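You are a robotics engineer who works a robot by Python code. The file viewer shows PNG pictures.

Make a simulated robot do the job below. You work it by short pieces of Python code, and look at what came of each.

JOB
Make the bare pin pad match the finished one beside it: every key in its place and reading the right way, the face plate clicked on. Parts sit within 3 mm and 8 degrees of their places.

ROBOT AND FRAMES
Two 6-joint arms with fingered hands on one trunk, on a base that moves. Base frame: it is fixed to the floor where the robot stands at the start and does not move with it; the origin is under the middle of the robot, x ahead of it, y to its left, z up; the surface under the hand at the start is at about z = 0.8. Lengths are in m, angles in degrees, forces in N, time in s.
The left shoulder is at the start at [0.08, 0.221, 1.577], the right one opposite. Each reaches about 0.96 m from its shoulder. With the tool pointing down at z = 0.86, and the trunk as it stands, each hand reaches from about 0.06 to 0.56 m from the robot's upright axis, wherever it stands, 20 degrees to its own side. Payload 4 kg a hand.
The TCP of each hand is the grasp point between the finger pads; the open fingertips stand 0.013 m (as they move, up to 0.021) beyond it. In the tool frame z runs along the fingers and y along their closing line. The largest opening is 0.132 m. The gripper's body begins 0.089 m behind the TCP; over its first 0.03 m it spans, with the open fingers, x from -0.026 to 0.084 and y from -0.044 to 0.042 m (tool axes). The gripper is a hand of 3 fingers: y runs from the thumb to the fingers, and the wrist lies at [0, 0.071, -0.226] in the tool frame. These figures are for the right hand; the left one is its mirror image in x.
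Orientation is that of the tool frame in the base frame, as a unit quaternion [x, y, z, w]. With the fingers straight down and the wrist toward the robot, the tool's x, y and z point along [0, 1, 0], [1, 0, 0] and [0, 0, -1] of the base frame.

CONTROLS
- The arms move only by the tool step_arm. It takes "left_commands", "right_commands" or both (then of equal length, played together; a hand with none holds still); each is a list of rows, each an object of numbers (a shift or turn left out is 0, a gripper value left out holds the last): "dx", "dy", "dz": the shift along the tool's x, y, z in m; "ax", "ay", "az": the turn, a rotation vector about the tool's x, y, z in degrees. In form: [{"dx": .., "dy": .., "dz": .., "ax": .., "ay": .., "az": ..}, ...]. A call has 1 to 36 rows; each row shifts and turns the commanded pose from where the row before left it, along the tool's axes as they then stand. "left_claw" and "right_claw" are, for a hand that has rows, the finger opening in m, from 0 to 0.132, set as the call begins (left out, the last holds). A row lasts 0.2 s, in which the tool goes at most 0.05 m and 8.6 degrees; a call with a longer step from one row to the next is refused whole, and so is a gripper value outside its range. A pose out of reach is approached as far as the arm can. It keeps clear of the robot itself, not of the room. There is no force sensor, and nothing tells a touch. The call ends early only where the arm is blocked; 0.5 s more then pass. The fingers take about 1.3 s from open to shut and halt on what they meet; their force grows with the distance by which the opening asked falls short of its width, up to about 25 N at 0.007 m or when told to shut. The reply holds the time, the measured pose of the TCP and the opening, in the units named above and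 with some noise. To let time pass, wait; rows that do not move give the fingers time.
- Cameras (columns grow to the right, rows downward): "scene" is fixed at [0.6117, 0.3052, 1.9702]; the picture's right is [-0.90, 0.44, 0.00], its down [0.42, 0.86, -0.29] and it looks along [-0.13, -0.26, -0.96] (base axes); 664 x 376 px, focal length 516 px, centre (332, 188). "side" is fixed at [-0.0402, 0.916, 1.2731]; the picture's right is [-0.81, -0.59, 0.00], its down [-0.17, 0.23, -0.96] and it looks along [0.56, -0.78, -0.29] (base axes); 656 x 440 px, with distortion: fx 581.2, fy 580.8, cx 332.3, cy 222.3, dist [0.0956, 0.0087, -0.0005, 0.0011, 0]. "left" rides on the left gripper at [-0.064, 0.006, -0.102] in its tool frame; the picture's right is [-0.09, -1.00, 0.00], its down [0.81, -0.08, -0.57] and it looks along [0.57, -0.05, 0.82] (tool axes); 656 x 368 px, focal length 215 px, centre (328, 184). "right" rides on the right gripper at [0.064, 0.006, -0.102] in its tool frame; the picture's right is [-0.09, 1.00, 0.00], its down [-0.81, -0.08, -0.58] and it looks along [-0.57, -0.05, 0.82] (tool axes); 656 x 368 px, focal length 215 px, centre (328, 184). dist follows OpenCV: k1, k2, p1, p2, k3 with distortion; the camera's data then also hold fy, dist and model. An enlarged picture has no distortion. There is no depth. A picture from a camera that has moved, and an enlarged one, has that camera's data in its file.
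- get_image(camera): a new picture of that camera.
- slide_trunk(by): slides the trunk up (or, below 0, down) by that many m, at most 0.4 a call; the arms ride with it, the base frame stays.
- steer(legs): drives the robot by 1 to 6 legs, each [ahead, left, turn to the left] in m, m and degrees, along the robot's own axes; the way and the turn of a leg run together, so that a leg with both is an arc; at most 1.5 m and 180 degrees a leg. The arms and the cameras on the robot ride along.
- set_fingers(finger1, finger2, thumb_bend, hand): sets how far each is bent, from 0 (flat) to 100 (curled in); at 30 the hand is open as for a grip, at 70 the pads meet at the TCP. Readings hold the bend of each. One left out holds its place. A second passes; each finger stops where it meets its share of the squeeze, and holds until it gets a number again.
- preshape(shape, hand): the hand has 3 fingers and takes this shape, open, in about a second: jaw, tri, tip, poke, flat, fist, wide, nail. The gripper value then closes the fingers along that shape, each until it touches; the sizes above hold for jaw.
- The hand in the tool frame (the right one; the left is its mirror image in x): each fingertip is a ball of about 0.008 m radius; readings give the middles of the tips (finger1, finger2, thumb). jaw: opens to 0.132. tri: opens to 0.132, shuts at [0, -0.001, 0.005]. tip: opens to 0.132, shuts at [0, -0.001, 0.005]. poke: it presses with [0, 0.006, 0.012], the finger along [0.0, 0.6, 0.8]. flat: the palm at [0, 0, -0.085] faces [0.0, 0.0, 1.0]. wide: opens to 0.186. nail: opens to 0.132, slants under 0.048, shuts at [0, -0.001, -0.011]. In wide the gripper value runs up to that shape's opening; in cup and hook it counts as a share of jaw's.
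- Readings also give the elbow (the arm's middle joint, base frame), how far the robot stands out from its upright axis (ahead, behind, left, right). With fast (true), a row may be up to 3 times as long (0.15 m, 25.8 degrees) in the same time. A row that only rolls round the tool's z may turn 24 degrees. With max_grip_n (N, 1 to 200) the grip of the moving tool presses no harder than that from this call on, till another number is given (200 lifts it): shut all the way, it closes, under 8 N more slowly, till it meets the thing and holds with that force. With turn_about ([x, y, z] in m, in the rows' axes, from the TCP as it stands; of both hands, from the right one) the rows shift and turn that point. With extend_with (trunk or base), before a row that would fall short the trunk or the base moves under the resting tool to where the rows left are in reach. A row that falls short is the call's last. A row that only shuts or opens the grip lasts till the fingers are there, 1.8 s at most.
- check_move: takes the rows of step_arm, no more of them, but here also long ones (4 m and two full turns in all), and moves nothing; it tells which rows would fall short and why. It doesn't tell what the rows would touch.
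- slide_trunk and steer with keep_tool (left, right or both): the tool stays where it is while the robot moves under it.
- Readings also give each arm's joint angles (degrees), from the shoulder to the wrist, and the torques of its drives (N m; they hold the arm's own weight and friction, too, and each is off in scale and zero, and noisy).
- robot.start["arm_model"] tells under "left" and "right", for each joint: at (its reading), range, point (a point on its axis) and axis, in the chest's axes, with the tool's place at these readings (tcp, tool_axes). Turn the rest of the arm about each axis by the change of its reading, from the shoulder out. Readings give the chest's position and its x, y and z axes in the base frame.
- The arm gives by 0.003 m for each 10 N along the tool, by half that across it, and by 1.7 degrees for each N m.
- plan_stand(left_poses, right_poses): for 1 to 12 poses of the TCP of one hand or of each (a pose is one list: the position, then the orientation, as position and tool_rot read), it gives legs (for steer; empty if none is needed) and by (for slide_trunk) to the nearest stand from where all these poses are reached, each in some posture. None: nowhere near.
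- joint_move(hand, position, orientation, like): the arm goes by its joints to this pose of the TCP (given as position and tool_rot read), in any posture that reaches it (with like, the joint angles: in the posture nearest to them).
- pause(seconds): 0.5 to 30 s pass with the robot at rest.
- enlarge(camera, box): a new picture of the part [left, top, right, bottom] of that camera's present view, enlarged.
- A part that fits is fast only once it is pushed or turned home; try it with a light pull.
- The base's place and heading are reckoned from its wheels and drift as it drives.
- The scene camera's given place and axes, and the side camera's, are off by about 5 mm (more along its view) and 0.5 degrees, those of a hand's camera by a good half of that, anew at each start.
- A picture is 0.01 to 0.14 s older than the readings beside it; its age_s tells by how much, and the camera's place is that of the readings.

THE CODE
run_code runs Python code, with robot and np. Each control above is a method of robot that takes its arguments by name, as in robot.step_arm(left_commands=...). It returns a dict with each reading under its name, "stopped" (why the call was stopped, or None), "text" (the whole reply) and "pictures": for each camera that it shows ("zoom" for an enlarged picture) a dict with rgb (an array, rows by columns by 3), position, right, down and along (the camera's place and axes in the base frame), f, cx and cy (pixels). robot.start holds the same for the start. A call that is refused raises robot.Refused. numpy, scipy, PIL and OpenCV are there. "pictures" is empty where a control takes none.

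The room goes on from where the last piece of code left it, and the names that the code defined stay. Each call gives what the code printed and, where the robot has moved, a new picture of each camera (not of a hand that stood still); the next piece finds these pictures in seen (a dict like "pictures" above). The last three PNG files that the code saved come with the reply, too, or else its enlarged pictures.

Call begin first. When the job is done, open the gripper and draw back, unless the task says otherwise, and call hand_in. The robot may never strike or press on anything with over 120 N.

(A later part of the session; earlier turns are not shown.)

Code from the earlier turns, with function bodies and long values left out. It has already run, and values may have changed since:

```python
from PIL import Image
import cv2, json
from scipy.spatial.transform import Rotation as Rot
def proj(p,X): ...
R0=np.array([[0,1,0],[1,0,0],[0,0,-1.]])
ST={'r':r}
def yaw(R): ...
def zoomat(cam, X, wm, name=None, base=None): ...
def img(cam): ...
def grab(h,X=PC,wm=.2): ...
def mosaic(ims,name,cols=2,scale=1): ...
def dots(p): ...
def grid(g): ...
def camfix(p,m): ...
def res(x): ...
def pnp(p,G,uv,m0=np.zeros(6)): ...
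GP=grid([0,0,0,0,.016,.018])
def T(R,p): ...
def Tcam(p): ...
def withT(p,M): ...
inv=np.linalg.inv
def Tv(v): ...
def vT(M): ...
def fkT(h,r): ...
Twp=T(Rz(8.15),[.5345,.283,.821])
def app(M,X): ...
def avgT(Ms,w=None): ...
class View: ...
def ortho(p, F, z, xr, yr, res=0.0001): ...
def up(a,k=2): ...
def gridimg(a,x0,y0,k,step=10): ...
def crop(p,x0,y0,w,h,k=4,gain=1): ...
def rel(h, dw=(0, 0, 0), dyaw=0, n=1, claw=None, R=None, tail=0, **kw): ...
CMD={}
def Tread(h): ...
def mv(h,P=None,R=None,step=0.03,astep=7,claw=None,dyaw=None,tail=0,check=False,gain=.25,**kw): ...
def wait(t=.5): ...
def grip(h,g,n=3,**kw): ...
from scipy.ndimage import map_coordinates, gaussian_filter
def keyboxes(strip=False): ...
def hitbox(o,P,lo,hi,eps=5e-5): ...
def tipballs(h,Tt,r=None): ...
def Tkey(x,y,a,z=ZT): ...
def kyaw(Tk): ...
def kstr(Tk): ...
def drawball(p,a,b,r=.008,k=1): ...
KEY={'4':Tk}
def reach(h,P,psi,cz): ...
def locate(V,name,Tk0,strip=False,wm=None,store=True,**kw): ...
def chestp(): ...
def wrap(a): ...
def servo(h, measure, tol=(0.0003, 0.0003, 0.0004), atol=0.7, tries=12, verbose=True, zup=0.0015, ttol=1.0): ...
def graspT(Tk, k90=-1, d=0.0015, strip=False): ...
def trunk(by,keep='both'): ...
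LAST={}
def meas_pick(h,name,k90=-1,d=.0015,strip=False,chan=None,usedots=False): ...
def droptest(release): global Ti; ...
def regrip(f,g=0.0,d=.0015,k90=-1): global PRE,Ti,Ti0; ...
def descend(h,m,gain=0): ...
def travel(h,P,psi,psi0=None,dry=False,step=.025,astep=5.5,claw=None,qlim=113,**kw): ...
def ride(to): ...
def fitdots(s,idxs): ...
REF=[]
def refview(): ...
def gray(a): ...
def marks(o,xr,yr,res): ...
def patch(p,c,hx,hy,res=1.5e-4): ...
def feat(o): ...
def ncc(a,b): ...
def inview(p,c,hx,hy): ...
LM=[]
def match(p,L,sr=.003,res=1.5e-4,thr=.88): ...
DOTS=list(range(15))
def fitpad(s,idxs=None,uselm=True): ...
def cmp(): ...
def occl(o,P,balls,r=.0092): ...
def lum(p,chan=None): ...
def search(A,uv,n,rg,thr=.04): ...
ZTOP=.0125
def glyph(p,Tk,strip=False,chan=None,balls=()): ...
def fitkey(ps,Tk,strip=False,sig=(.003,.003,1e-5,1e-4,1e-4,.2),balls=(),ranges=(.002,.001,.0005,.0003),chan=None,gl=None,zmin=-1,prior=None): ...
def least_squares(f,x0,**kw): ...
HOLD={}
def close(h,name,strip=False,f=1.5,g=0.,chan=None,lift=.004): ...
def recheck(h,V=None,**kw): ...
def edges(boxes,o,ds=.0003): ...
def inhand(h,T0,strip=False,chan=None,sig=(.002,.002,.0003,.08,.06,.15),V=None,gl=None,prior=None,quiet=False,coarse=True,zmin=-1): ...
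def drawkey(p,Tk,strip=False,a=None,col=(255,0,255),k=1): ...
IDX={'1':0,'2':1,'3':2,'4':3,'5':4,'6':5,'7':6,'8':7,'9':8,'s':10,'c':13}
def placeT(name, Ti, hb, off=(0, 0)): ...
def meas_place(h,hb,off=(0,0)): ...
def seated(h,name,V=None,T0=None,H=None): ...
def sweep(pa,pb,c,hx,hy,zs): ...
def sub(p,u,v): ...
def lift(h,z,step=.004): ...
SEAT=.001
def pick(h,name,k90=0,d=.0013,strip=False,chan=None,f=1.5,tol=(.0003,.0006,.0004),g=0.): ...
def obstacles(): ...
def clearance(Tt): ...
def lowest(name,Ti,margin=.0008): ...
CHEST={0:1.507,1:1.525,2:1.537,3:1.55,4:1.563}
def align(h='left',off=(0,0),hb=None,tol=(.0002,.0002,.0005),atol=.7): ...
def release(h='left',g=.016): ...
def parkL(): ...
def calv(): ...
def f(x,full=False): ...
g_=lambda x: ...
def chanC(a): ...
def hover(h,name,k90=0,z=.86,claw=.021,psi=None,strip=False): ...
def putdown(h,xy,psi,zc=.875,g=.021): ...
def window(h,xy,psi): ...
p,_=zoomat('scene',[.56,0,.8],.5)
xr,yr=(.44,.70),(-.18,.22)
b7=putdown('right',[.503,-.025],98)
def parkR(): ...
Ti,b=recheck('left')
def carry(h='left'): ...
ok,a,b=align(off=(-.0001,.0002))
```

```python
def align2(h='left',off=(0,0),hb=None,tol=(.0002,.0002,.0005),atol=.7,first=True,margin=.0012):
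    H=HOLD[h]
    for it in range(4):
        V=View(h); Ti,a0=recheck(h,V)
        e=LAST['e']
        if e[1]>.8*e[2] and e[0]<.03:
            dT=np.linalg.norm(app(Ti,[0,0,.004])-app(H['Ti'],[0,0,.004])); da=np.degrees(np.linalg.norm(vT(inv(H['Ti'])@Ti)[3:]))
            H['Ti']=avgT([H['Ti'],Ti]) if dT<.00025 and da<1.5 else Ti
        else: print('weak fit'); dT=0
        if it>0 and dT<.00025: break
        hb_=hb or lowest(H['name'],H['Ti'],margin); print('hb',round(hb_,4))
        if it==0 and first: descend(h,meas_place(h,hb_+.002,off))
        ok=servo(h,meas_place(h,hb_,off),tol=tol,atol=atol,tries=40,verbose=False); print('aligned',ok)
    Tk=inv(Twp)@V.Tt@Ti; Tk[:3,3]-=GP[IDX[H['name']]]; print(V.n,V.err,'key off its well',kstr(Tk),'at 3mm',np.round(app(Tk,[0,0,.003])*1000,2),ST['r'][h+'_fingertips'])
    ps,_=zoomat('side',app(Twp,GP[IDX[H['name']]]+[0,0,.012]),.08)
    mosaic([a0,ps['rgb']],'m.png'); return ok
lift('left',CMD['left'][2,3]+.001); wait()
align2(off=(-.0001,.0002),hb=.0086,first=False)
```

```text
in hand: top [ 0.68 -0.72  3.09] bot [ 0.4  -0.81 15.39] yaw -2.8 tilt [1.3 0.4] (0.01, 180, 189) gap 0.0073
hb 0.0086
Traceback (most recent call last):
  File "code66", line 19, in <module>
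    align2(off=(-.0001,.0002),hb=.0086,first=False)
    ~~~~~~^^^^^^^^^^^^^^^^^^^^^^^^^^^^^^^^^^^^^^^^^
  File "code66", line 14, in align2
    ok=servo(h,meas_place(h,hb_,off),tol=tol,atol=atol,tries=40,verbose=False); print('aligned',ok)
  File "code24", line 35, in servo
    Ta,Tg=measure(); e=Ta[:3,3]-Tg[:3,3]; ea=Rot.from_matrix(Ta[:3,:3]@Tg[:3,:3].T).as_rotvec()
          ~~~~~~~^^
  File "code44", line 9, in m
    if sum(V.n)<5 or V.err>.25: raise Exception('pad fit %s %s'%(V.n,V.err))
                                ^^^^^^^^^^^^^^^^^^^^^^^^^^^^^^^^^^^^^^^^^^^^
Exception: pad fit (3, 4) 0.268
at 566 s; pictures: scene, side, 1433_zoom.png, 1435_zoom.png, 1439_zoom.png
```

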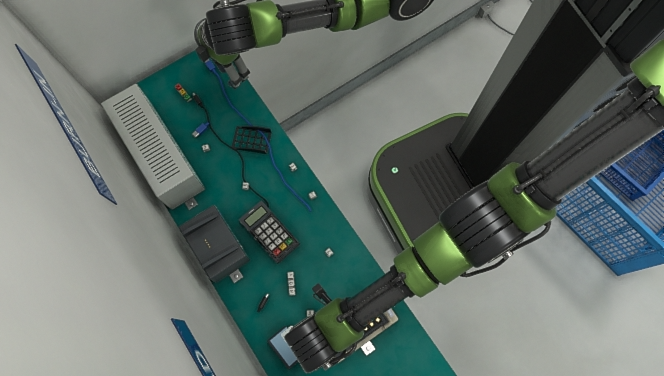

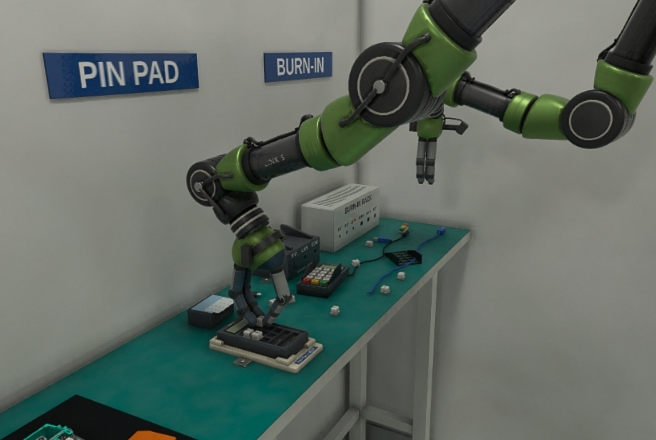

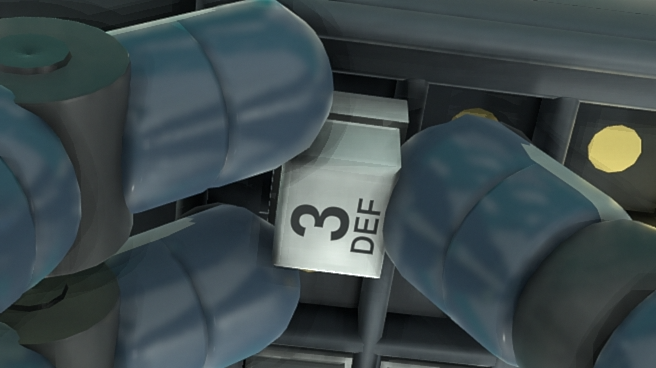

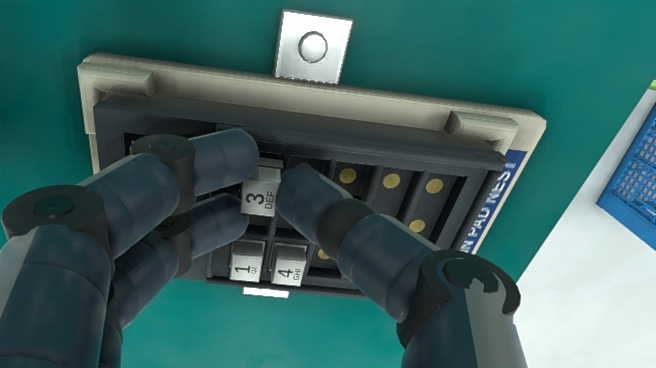

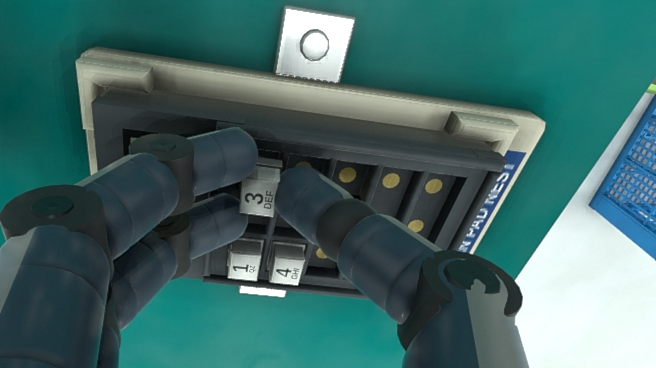

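```python
RV=[v.wide for v in REF]; ims=[]
for x,y,z0,hx,hy in [(.088,-.041,-.014,.005,.004),(-.067,-.041,-.016,.005,.004),(.066,-.037,-.009,.004,.003),(-.031,-.037,-.009,.004,.003),(-.046,-.034,.002,.004,.003)]:
    best=None
    for z in np.arange(z0-.007,z0+.007,.0002):
        c=(x,y,z); Ps=[feat(patch(p,c,hx,hy)) for p in RV if inview(p,(x,y,z0),hx,hy)]
        if len(Ps)<2: continue
        Ps=[(a-a.mean())/(a.std()+1e-6) for a in Ps]; med=np.mean(Ps,0); s_=np.mean([ncc(a,med) for a in Ps])
        if best is None or s_>best[0]: best=(s_,c,med,len(Ps))
    if best is None: print('none',x); continue
    print(np.round(best[1],4),round(best[0],3),best[3]); 
    if best[0]>.98: LM.append(dict(c=np.array(best[1]),hx=hx,hy=hy,t=best[2].astype(np.float32)))
    ims.append(np.repeat(np.clip(best[2]*60+128,0,255)[...,None],3,2))
mosaic(ims,'m.png',7,2)
V=View('left'); print(V.n,V.err,np.round(V.res,2).tolist(),V.Tt[:3,3],V.Ttool_read[:3,3]); print([i for i,L in enumerate(LM) if match(V.zd,L) is not None])
```

```text
none 0.088
[-0.067  -0.041  -0.0156] 0.986 3
[ 0.066 -0.037 -0.014] 0.993 3
[-0.031 -0.037 -0.013] 0.997 3
[-0.046 -0.034 -0.005] 0.96 3
(3, 7) 0.246 [[-0.04, -0.12], [-0.48, 0.2], [-0.01, -0.24], [-0.16, 2.31], [2.51, 0.83], [-0.27, 0.32], [0.79, -0.26], [0.25, 0.06], [0.21, 0.03], [0.39, 0.0]] [0.5691 0.2699 0.8446] [0.5686 0.269  0.8443]
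[1, 10, 11, 12, 13, 14, 15]
at 566 s; pictures: m.png
```

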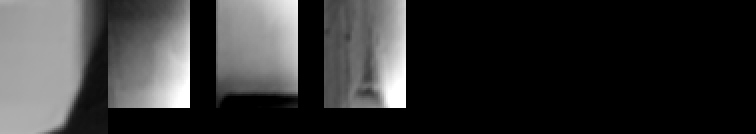

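```python
del LM[14:]
def learn(V,names):
    for n in names:
        for k in ((-1,0,1) if n in 'sc' else (0,)):
            c=GP[IDX[n]+k]+[0,0,SEAT+ZTOP]; L=dict(c=c,hx=.0048,hy=.0055,key=n+str(k))
            if occl(V.Tc[:3,3],app(Twp,[c+[a*.005,b*.006,0] for a in(-1,0,1) for b in(-1,0,1)]),tipballs(V.h,V.Tt),.0095).any(): print('hidden',n,k); continue
            p=V.z(app(Twp,c),.09); a=feat(patch(p,c,L['hx'],L['hy'])); a=gaussian_filter(a,.8); L['t']=a.astype(np.float32)
            LM[:]=[M for M in LM if M.get('key')!=L['key']]+[L]
def fitpad(s,idxs=None,uselm=True):
    z=s.z(app(Twp,[.005,-.014,0]),.235); z2=s.z(app(Twp,[0,0,.005]),.125); G=app(Twp,GP); d=dots(z2); s.zd=z; s.n=0; s.err=9; X=[];U=[];W=[];tag=[]
    cv=lambda u:np.array([z['cx']+(u[0]-z2['cx'])*z['f']/z2['f'],z['cy']+(u[1]-z2['cy'])*z['f']/z2['f']])
    idxs=DOTS if idxs is None else idxs
    if len(d):
        pr=proj(z2,G); D=np.linalg.norm(pr[:,None]-d[None,:,:2],axis=2); j=D.argmin(1); ok=D.min(1)<20
        th=np.linspace(0,2*np.pi,24,endpoint=False); ring=np.stack([np.cos(th),np.sin(th),0*th],1)*.003
        A=np.array([cv2.contourArea(proj(z2,g+ring).astype(np.float32)) for g in G]); s.ar=(d[j,2]/A)[ok]; ok&=(d[j,2]/A>1.06)&(d[j,2]/A<1.4)&np.isin(np.arange(15),idxs)
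        X+=list(G[ok]);U+=[cv(u) for u in d[j[ok],:2]];W+=[.12]*int(ok.sum());tag+=['d%d'%i for i in np.where(ok)[0]]
    nd=len(X)
    if uselm:
        for i,L in enumerate(LM):
            if 'key' in L:
                u=match(z2,L,thr=.85); u=None if u is None else cv(u)
            else: u=match(z,L,thr=.92)
            if u is not None: X.append(app(Twp,L['c']));U.append(u);W.append(.2 if 'key' in L else (.25 if i<9 else .6));tag.append(L.get('key','L%d'%i))
    s.n=(nd,len(X)-nd); s.tag=tag
    if len(X)<3: return
    X,U,W=map(np.array,(X,U,W))
    def f(m): return np.r_[((proj(camfix(z,m),X)-U)/W[:,None]).ravel(),m[:3]/.001,m[3:]/.003]
    q=least_squares(f,np.zeros(6),x_scale=1e-3,loss='cauchy',f_scale=20)
    q=least_squares(f,q.x,x_scale=1e-3,loss='cauchy',f_scale=2)
    s.Tc=Tcam(camfix(z,q.x)); s.res=proj(camfix(z,q.x),X)-U; s.err=round(float(np.median(np.abs(s.res)*(.2/W[:,None]))),3); s.zd=withT(z,s.Tc)
View.fit=fitpad
def rep(V): print(V.n,V.err,np.round(V.Tt[:3,3]*1000,2),{t:np.round(r,1).tolist() for t,r in zip(V.tag,V.res)})
P0=CMD['left'][:3,3].copy()
mv('left',P0+[0,.005,.0125],gain=0,step=.005); wait(); V=View('left'); rep(V); print(V.ar); learn(V,'14'); V=View('left'); rep(V)
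mv('left',P0+[0,0,.001],gain=0,step=.005); wait(); V=View('left'); rep(V); print(V.ar)
```

```text
(6, 9) 0.095 [569.48 275.47 857.16] {'d5': [0.0, 0.0], 'd8': [0.1, 0.0], 'd10': [-0.1, -0.1], 'd11': [0.0, -0.0], 'd13': [-0.1, -0.1], 'd14': [-0.0, -0.0], 'L1': [-0.1, 0.5], 'L3': [-0.0, 0.1], 'L5': [0.2, 0.3], 'L7': [0.1, 0.3], 'L8': [-0.0, 0.2], 'L10': [3.2, 0.2], 'L11': [-0.6, 0.2], 'L12': [0.3, -0.2], 'L13': [0.4, 0.6]}
[1.0339 1.1145 0.2902 1.1198 1.1402 1.144  1.1424 1.1343]
hidden 1 0
hidden 4 0
(6, 9) 0.101 [569.49 275.47 857.16] {'d5': [0.0, -0.0], 'd8': [0.0, 0.0], 'd10': [-0.1, -0.1], 'd11': [0.1, -0.0], 'd13': [-0.1, -0.1], 'd14': [-0.0, -0.0], 'L1': [-0.1, 0.5], 'L3': [-0.0, 0.1], 'L5': [0.2, 0.3], 'L7': [0.1, 0.3], 'L8': [-0.0, 0.2], 'L10': [3.3, 0.2], 'L11': [-0.6, 0.2], 'L12': [0.3, -0.1], 'L13': [0.4, 0.6]}
(4, 4) 0.089 [570.03 270.69 845.57] {'d8': [-0.1, 0.0], 'd11': [-0.0, 0.0], 'd13': [-0.0, -0.1], 'd14': [0.0, -0.0], 'L10': [3.0, 0.5], 'L11': [-0.4, 0.4], 'L12': [0.8, -0.1], 'L13': [0.9, 0.3]}
[1.1275 1.1401 1.1631 1.1333]
at 569 s; pictures: scene, side, 1450_zoom.png, 1454_zoom.png, 1455_zoom.png
```

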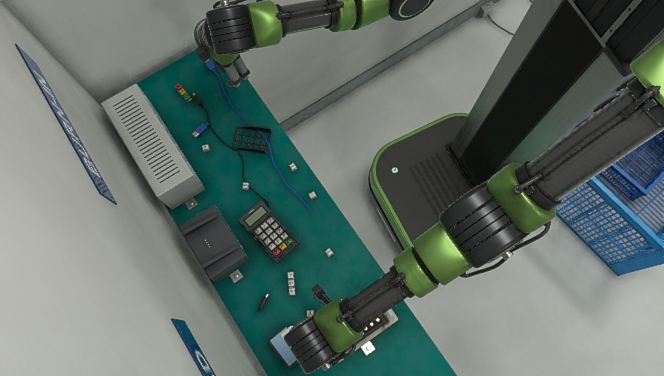

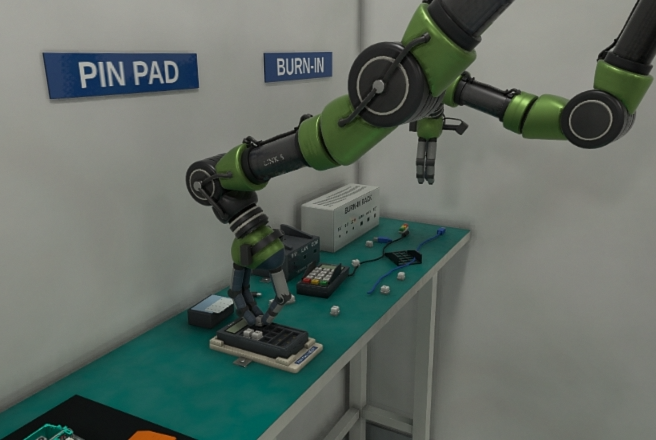

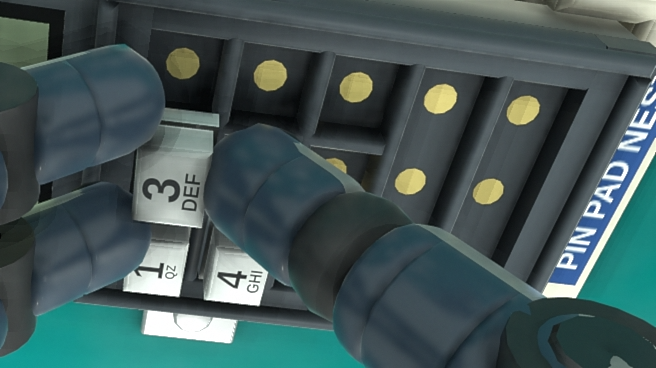

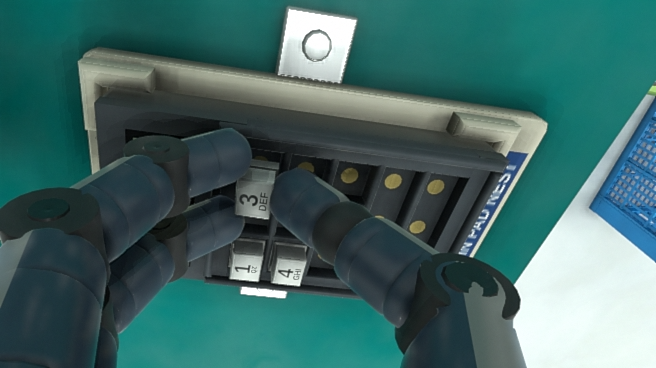

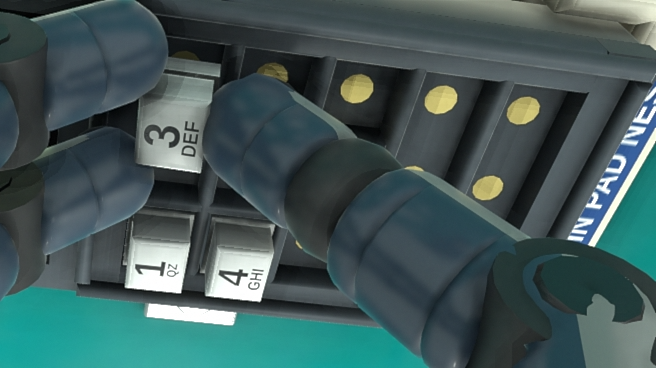

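```python
LM[10]['t']=np.random.RandomState(1).rand(*LM[10]['t'].shape).astype(np.float32)
mv('left',P0+[0,-.004,.0125],gain=0,step=.005); wait(); V=View('left'); rep(V); learn(V,'14'); V=View('left'); rep(V)
mv('left',P0+[0,0,.001],gain=0,step=.005); wait(); V=View('left'); rep(V)
align2(off=(-.0001,.0002),hb=.0086,first=False)
```

```text
(4, 5) 0.085 [569.12 266.55 857.03] {'d8': [0.0, 0.0], 'd11': [-0.0, 0.0], 'd13': [-0.1, -0.1], 'd14': [-0.0, -0.0], 'L5': [0.1, 0.1], 'L7': [0.2, 0.1], 'L11': [-0.6, 0.5], 'L12': [0.5, -0.0], 'L13': [0.5, 0.6]}
hidden 1 0
(4, 6) 0.103 [569.12 266.56 857.02] {'d8': [0.0, 0.0], 'd11': [-0.0, 0.1], 'd13': [-0.0, -0.1], 'd14': [-0.1, -0.1], 'L5': [0.2, 0.1], 'L7': [0.2, 0.1], 'L11': [-0.6, 0.5], 'L12': [0.5, -0.0], 'L13': [0.6, 0.6], '40': [0.0, -0.0]}
(4, 5) 0.06 [568.41 271.13 845.81] {'d8': [0.0, -0.0], 'd11': [-0.0, 0.0], 'd13': [-0.0, -0.0], 'd14': [0.0, 0.0], 'L1': [-0.1, 1.0], 'L11': [-0.4, 0.4], 'L12': [0.7, -0.0], 'L13': [0.5, 0.6], '40': [-0.1, -0.2]}
in hand: top [0.3  0.66 3.28] bot [ 0.62 -0.61 15.51] yaw -0.4 tilt [-1.5  5.9] (0.011, 243, 256) gap 0.0058
hb 0.0086
aligned True
in hand: top [0.56 0.51 3.26] bot [ 0.2  -0.5  15.51] yaw -0.1 tilt [1.7 4.7] (0.013, 227, 237) gap 0.0067
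(4, 5) 0.071 key off its well [-0.36 -0.24  8.58] yaw 0.3 tilt [5.1 1.6] at 3mm [-0.1  -0.15 11.56] [[-0.0127, 0.0097, 0.0046], [0.0112, 0.0106, 0.0062], [-0.0002, -0.0138, 0.0042]]
at 600 s; pictures: scene, side, m.png
```

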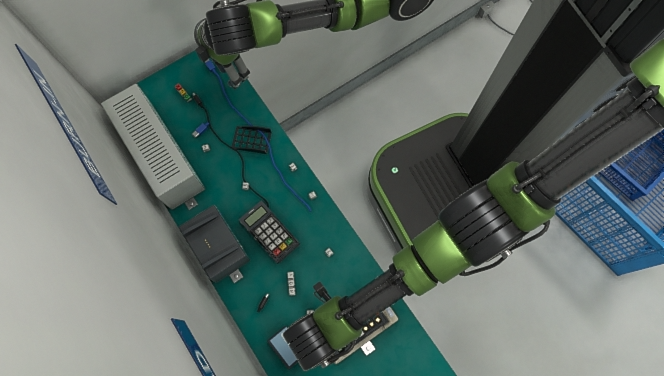

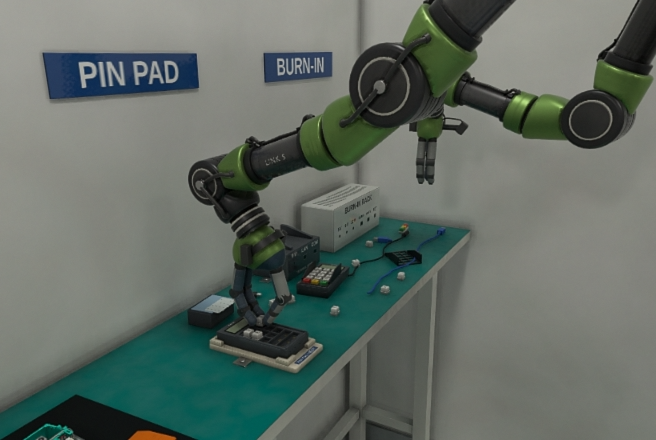

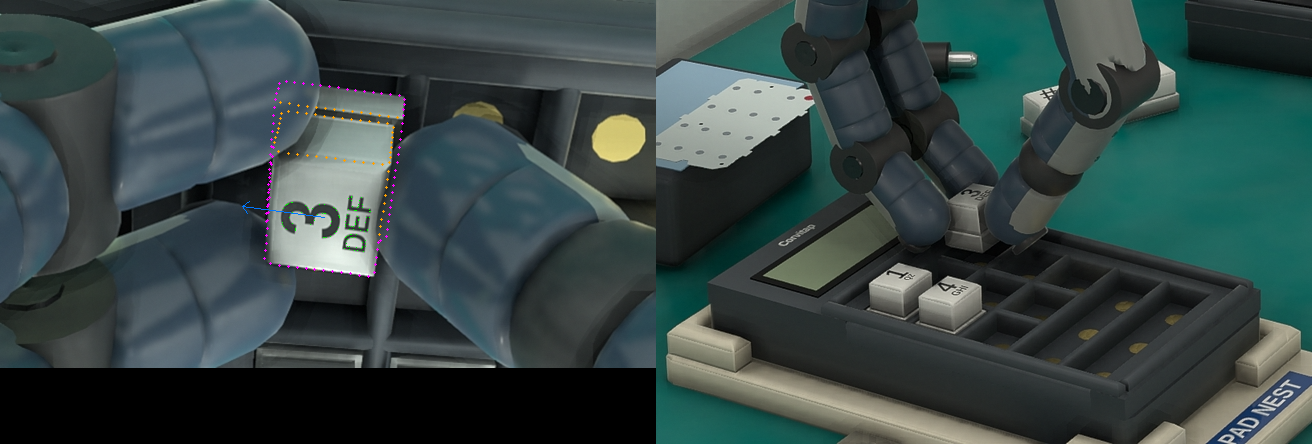

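```python
def meas_live(h,hb,off):
    def m():
        H=HOLD[h]; V=View(h)
        if sum(V.n)<5 or V.err>.25: rep(V); raise Exception('pad fit %s %s'%(V.n,V.err))
        Ti,a0=recheck(h,V,quiet=True); e=LAST['e']; LAST['a']=a0
        if e[1]>.75*e[2] and e[0]<.03:
            dT=np.linalg.norm(app(Ti,[0,0,.004])-app(H['Ti'],[0,0,.004])); da=np.degrees(np.linalg.norm(vT(inv(H['Ti'])@Ti)[3:]))
            H['Ti']=avgT([H['Ti'],Ti]) if dT<.0002 and da<2 else Ti
            if dT>=.0002: print('  slip %.2f'%(dT*1000))
        else: print('  weak fit',e)
        LAST['V']=V
        return V.Tt,placeT(H['name'],H['Ti'],hb,off)
    return m
def align3(h='left',off=(0,0),hb=None,tol=(.00022,.00025,.0006),atol=1.0,first=True,margin=.0013):
    H=HOLD[h]; hb=hb or lowest(H['name'],H['Ti'],margin); print('hb',round(hb,4))
    if first: descend(h,meas_live(h,hb+.002,off))
    ok=servo(h,meas_live(h,hb,off),tol=tol,atol=atol,tries=30,verbose=False); V=LAST['V']
    Tk=inv(Twp)@V.Tt@H['Ti']; Tk[:3,3]-=GP[IDX[H['name']]]; print(ok,V.n,V.err,'key off its well',kstr(Tk),'at 3mm',np.round(app(Tk,[0,0,.003])*1000,2),ST['r'][h+'_fingertips'],LAST['e'])
    ps,_=zoomat('side',app(Twp,GP[IDX[H['name']]]+[0,0,.012]),.08)
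    mosaic([LAST['a'],ps['rgb']],'m0.png'); return ok and np.degrees(np.hypot(*Tk[:2,2]))<6
if align3(off=(-.0001,.0002),hb=.0086,first=False): Tk=release()
```

```text
hb 0.0086
True (4, 5) 0.069 key off its well [-0.2   0.07  8.16] yaw -0.5 tilt [4.3 2.1] at 3mm [ 0.03  0.18 11.15] [[-0.0127, 0.0097, 0.0046], [0.0112, 0.0106, 0.0062], [-0.0002, -0.0138, 0.0042]] (0.009, 202, 220)
3 rel. to seat: top [-0.17 -0.73  2.09] yaw -0.2 tilt [-0.6  0.4] (0.021, 201, 201)
at 607 s; pictures: scene, left, side, m0.png, m.png
```

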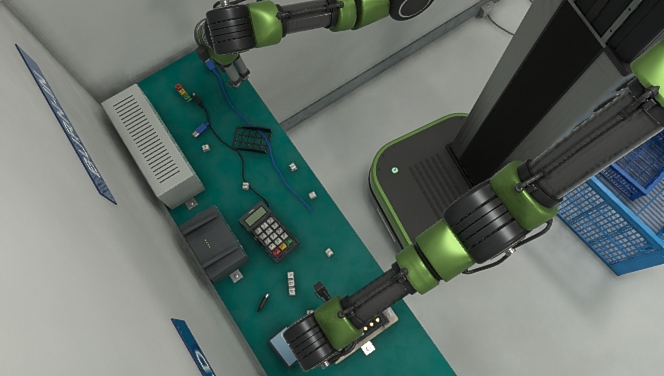

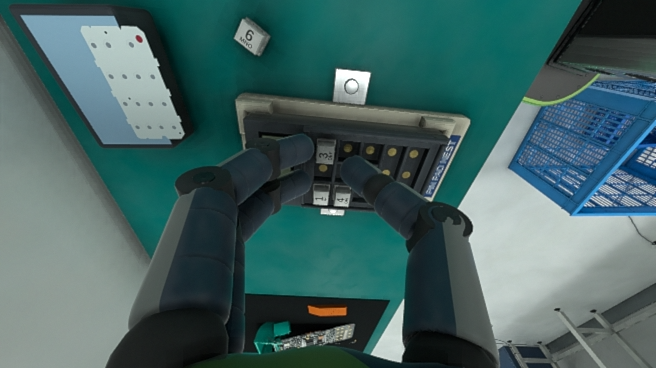

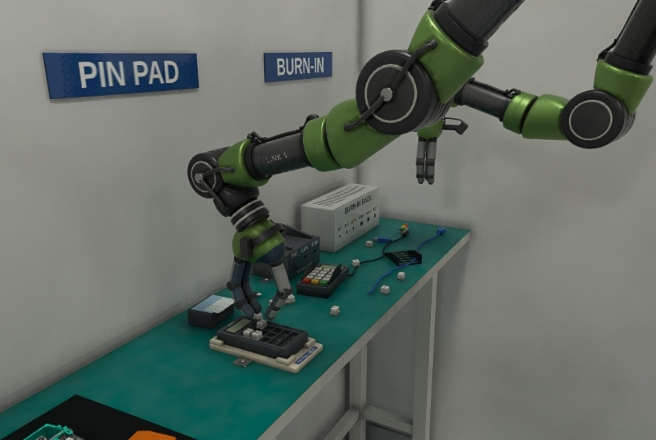

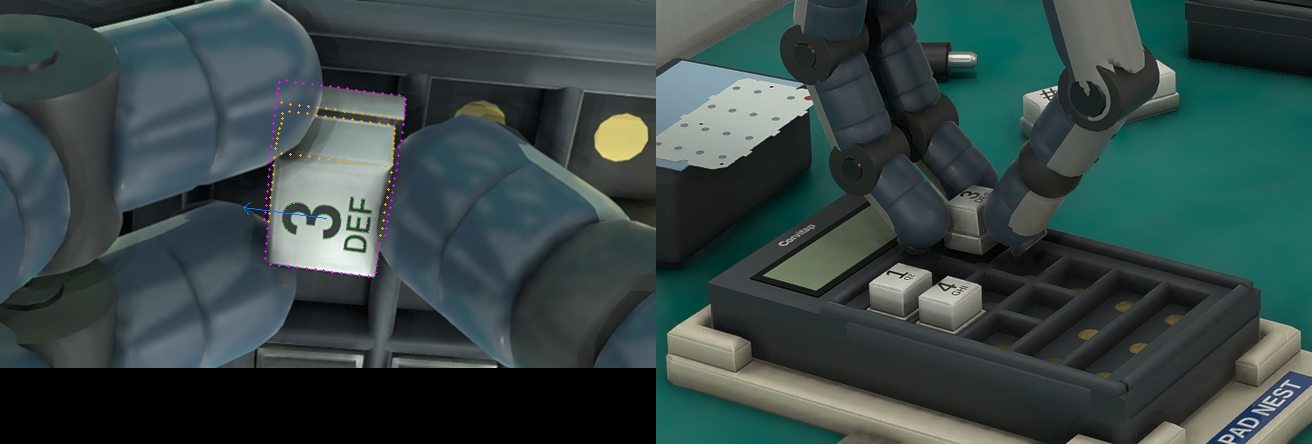

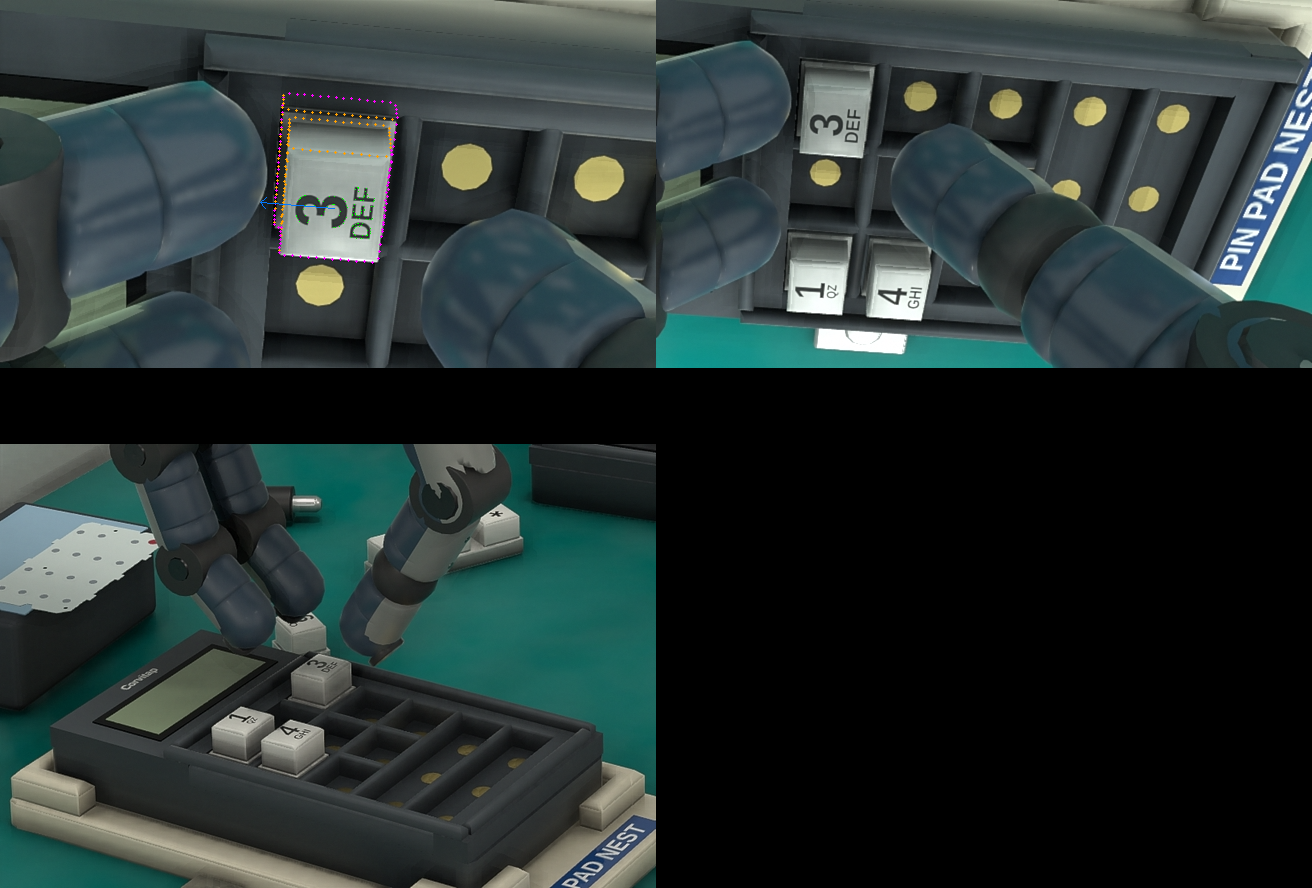

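```python
V=View('left'); rep(V); learn(V,'134')
travel('left',[.58,.25,.862],-55); G=graspT(KEY['6'],0)
travel('left',np.r_[G[:2,3]+[-.01,-.03],.875],-114,claw=.06); wait(); V=View('left'); 
p=V.z([.64,.24,.81],.16); xr,yr=(.59,.70),(.18,.30)
o=marks(ortho(p,np.eye(4),.822,xr,yr,1.6e-4),xr,yr,1.6e-4)
for b,r in (([0,-.019,0],.009),([0,-.034,0],.014),([.012,.018,0],.008),([-.012,.018,0],.008)):
    c=app(G,b); cv2.circle(o,(int((yr[1]-c[1])/1.6e-4),int((xr[1]-c[0])/1.6e-4)),int(r/1.6e-4),(255,0,255),1)
Image.fromarray(o).save('z0.png')
```

```text
(6, 8) 0.058 [568.1  269.9  856.61] {'d1': [0.0, -0.0], 'd5': [-0.0, 0.1], 'd8': [0.0, -0.0], 'd11': [0.0, -0.0], 'd13': [0.0, 0.0], 'd14': [0.1, 0.0], 'L5': [-0.1, -0.2], 'L7': [-0.1, 0.0], 'L8': [-0.1, -0.1], 'L9': [-1.5, 0.1], 'L11': [-1.1, 0.3], 'L12': [0.1, -0.3], 'L13': [0.0, 0.2], '40': [-0.1, -0.1]}
at 614 s; pictures: scene, left, side, z0.png
```

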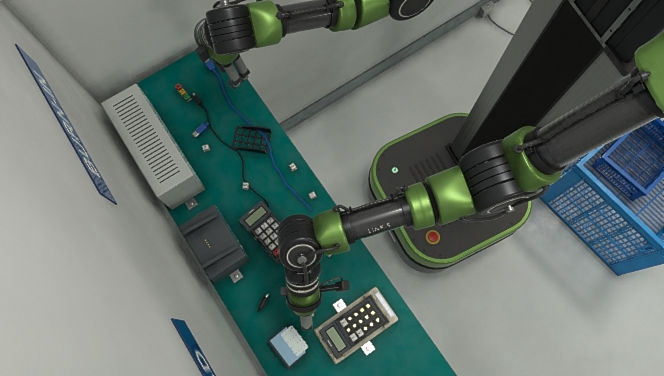

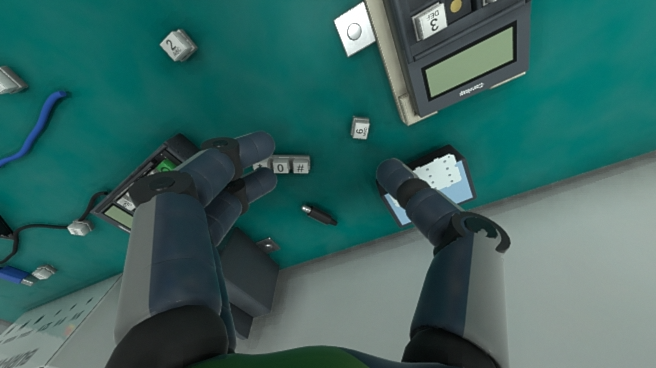

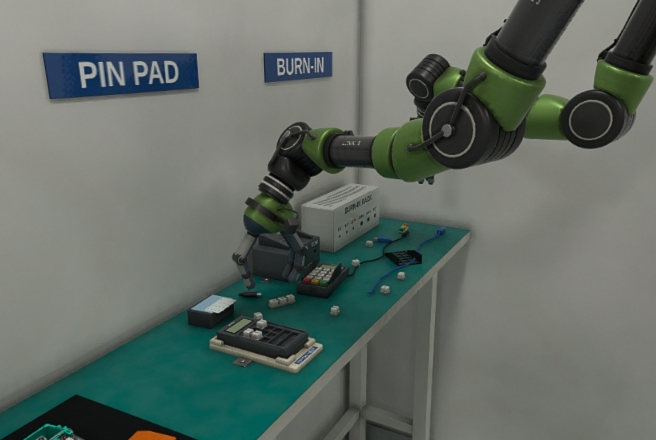

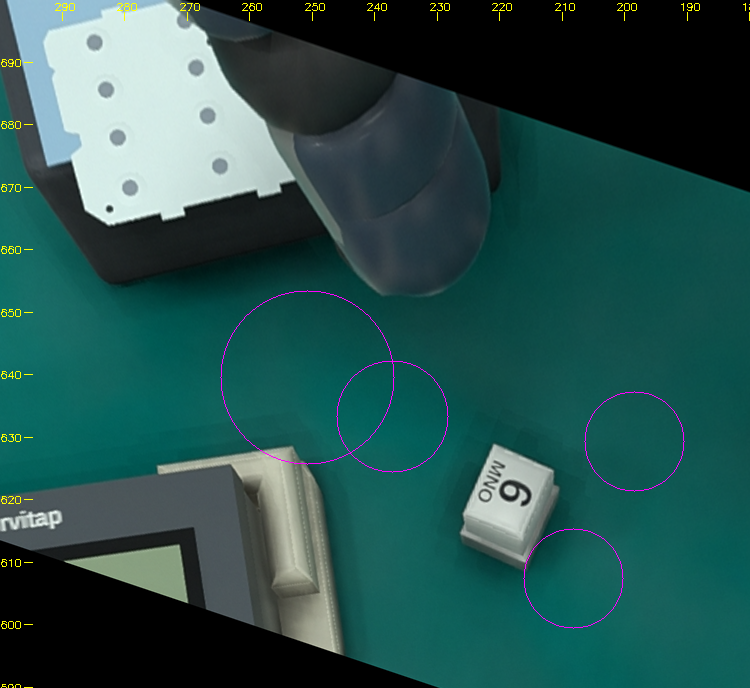

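```python
def take(name,d=.0013,strip=False,chan=None,z=.86,f=1.5,**kw):
    hover('left',name,z=z,claw=.02); a=pick('left',name,d=d,strip=strip,chan=chan,f=f,**kw)
    lift('left',.834); wait(); Ti,b=recheck('left'); HOLD['left']['Ti']=Ti; mosaic([a,b],'m1.png')
    Rr=R0@Ti[:3,:3]; return abs(np.degrees(np.arctan2(Rr[1,0],Rr[0,0])))<4.5 and np.degrees(np.hypot(*Ti[:2,2]))<4.5
print(take('6'))
```

```text
pre: top [-0.18  1.08  3.71]
[[-0.0117, 0.0119, 0.005], [0.0128, 0.011, 0.0056], [-0.0007, -0.0121, 0.0034]]
in hand: top [-0.48  1.33  3.63] bot [-0.35  1.09 15.93] yaw 0.9 tilt [-0.6  1.1] (0.006, 208, 220) gap 0.0073
in hand: top [-0.48  1.33  3.66] bot [-0.35  1.1  15.95] yaw 0.8 tilt [-0.6  1.1] (0.006, 211, 220) gap 0.0073
True
at 627 s; pictures: scene, left, side, m1.png
```

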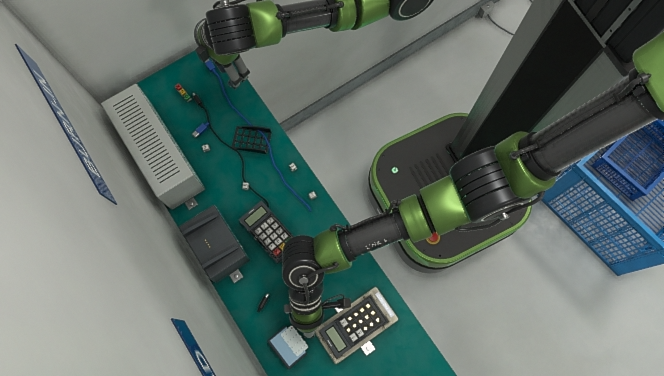

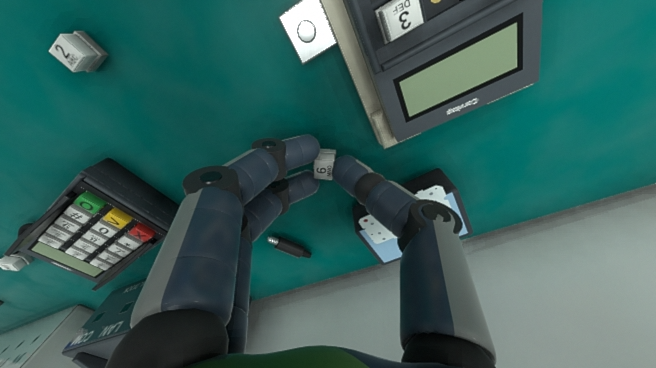

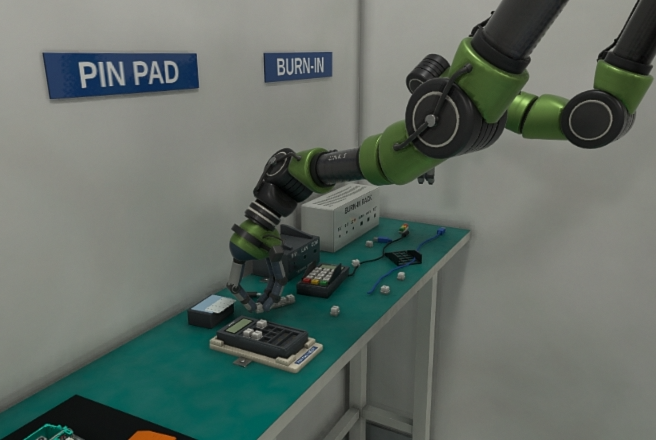

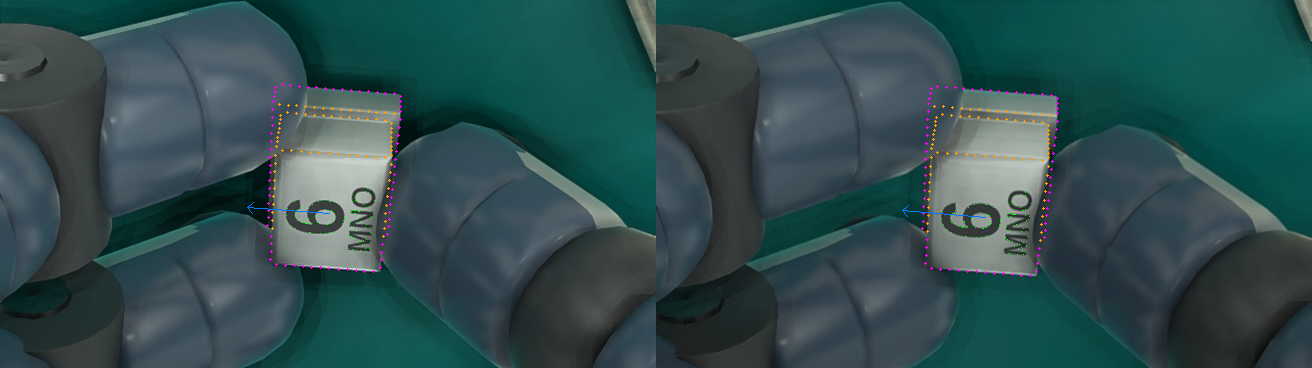

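```python
carry()
if align3(off=(.0001,.0002)): Tk=release()
```

```text
hb 0.0108
  slip 0.21
  slip 0.26
  slip 0.35
  slip 0.29
True (3, 9) 0.113 key off its well [ 0.24  0.09 10.81] yaw -0.3 tilt [ 0.6 -0.7] at 3mm [ 0.27  0.06 13.81] [[-0.0117, 0.0119, 0.005], [0.0128, 0.011, 0.0056], [-0.0007, -0.0121, 0.0034]] (0.008, 200, 220)
6 rel. to seat: top [-1.44  0.35  1.24] yaw -4.2 tilt [-2.   3.3] (0.056, 51, 218)
at 658 s; pictures: scene, right, left, side, m0.png, m.png
```

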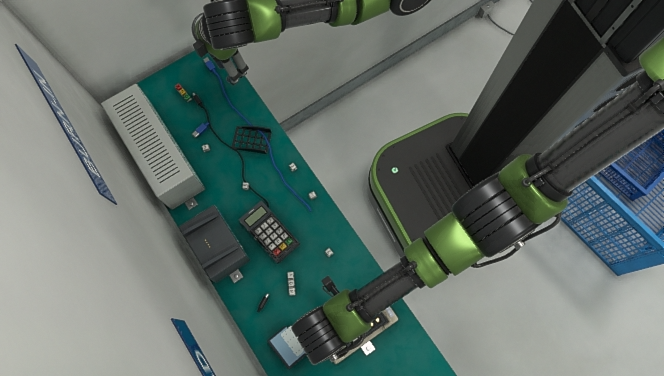

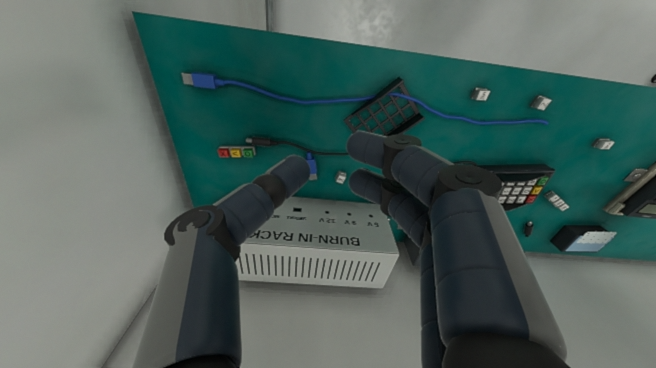

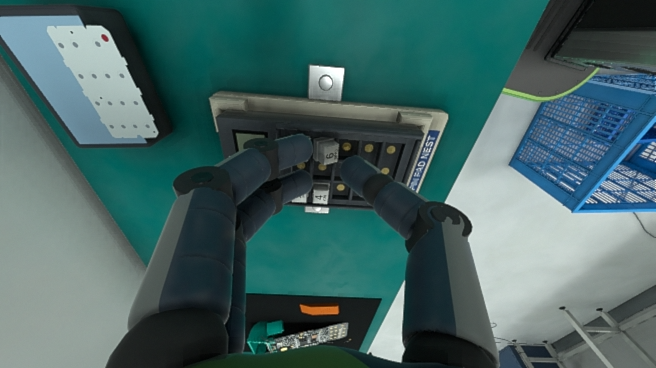

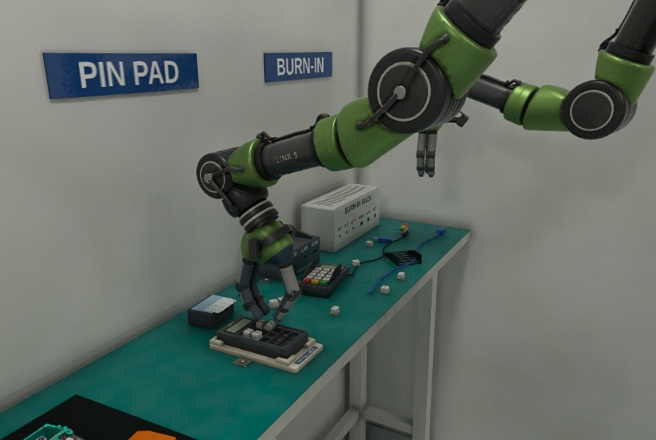

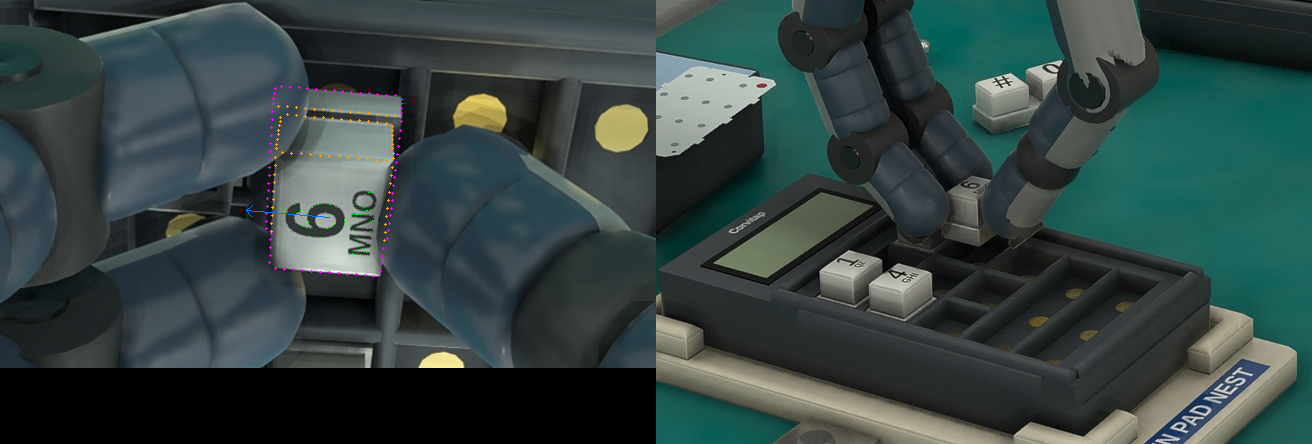

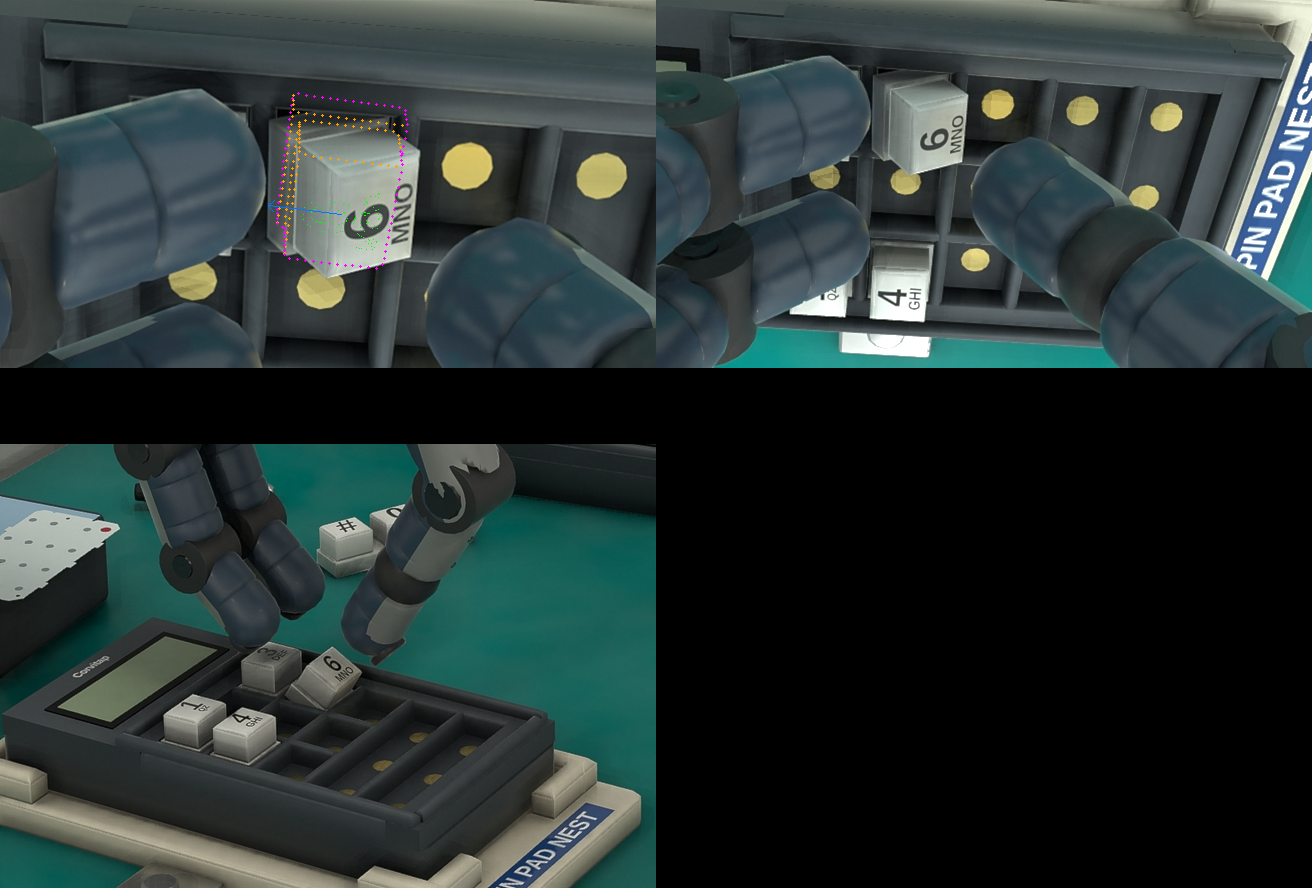

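```python
def tiltT(name,ry,rx=0,top=(0,0,0),yw=0):
    R=Rot.from_euler('zyx',[yw,ry,rx],degrees=True).as_matrix(); return T(R,GP[IDX[name]]+np.array(top)+[0,0,.0133]-R@[0,0,.0123])
V=View('left'); rep(V); pa=V.z(app(Twp,GP[5]+[0,0,.008]),.05); Ba=tipballs('left',V.Tt)
best=None
for ry in (-18,-24,-30):
  for tx in (-.003,-.0045,-.006):
    Tk,e=fitkey(pa,Twp@tiltT('6',ry,0,(tx,0,.001)),sig=(.003,.003,.001,.2,.2,.2),gl=HOLD['left']['gl'],balls=Ba,zmin=.003,ranges=(.0015,.001,.0005,.0003))
    if best is None or e[1]/e[2]>best[1][1]/best[1][2]: best=(Tk,e)
Tk=best[0]; print(kstr(inv(Twp)@Tk),best[1])
travel('left',[.55,.262,.858],-60,claw=.06); travel('left',[.545,.275,.865],-82); wait()
V=View('left'); rep(V); pb=V.z(app(Twp,GP[5]+[0,0,.008]),.05)
Tk,e=fitkey([pa,pb],Tk,sig=(.003,.003,.002,.2,.2,.2),gl=HOLD['left']['gl'],zmin=.003,ranges=(.001,.0005,.0003)); K6=inv(Twp)@Tk; print(kstr(K6),e)
print(np.round(app(K6,[[a*.00635,b*.00735,z] for z in(0,.0045) for a in(1,-1) for b in(1,-1)])*1000,2))
ps,_=zoomat('side',app(Twp,GP[5]+[0,0,.008]),.05)
mosaic([drawkey(pa,Tk),drawkey(pb,Tk),np.clip(pb['rgb']*1.3,0,255),up(np.clip(ps['rgb'][130:310,200:450]*1.5,0,255))],'m.png')
```

```text
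(5, 9) 0.114 [551.05 268.05 857.43] {'d6': [0.1, -0.1], 'd8': [-0.0, -0.1], 'd11': [0.1, -0.0], 'd13': [-0.2, 0.6], 'd14': [0.2, 0.0], 'L1': [-0.2, 0.5], 'L5': [-0.1, -0.2], 'L6': [-0.1, 0.1], 'L7': [-0.1, 0.1], 'L9': [-1.7, 0.8], 'L11': [-0.9, 0.0], 'L12': [-0.2, -0.2], 'L13': [0.5, 0.7], '40': [0.1, -0.1]}
[ 17.8  -17.42   3.21] yaw -0.6 tilt [-32.2  -1. ] (0.035, 231, 247)
(8, 7) 0.084 [544.42 275.17 865.  ] {'d1': [-0.0, -0.2], 'd4': [-0.0, -0.1], 'd6': [-0.0, -0.0], 'd7': [0.0, -0.0], 'd8': [-0.0, -0.1], 'd9': [0.1, 0.1], 'd10': [0.0, 0.1], 'd11': [-0.1, 0.1], 'L0': [0.4, -0.1], 'L1': [-0.1, -0.0], 'L2': [0.0, 0.3], 'L3': [-0.0, 0.3], 'L11': [-0.1, 1.0], 'L12': [-0.1, 0.8], '40': [1.3, -0.9]}
[ 17.55 -17.63   3.61] yaw 1.4 tilt [-29.7  -2. ] (0.049, 450, 538)
[[ 22.72 -10.15   7.04]
 [ 23.25 -24.84   6.77]
 [ 11.86 -10.42   0.45]
 [ 12.39 -25.11   0.19]
 [ 20.39 -10.31  10.89]
 [ 20.92 -24.99  10.62]
 [  9.53 -10.58   4.3 ]
 [ 10.06 -25.27   4.04]]
at 663 s; pictures: scene, left, side, m.png
```

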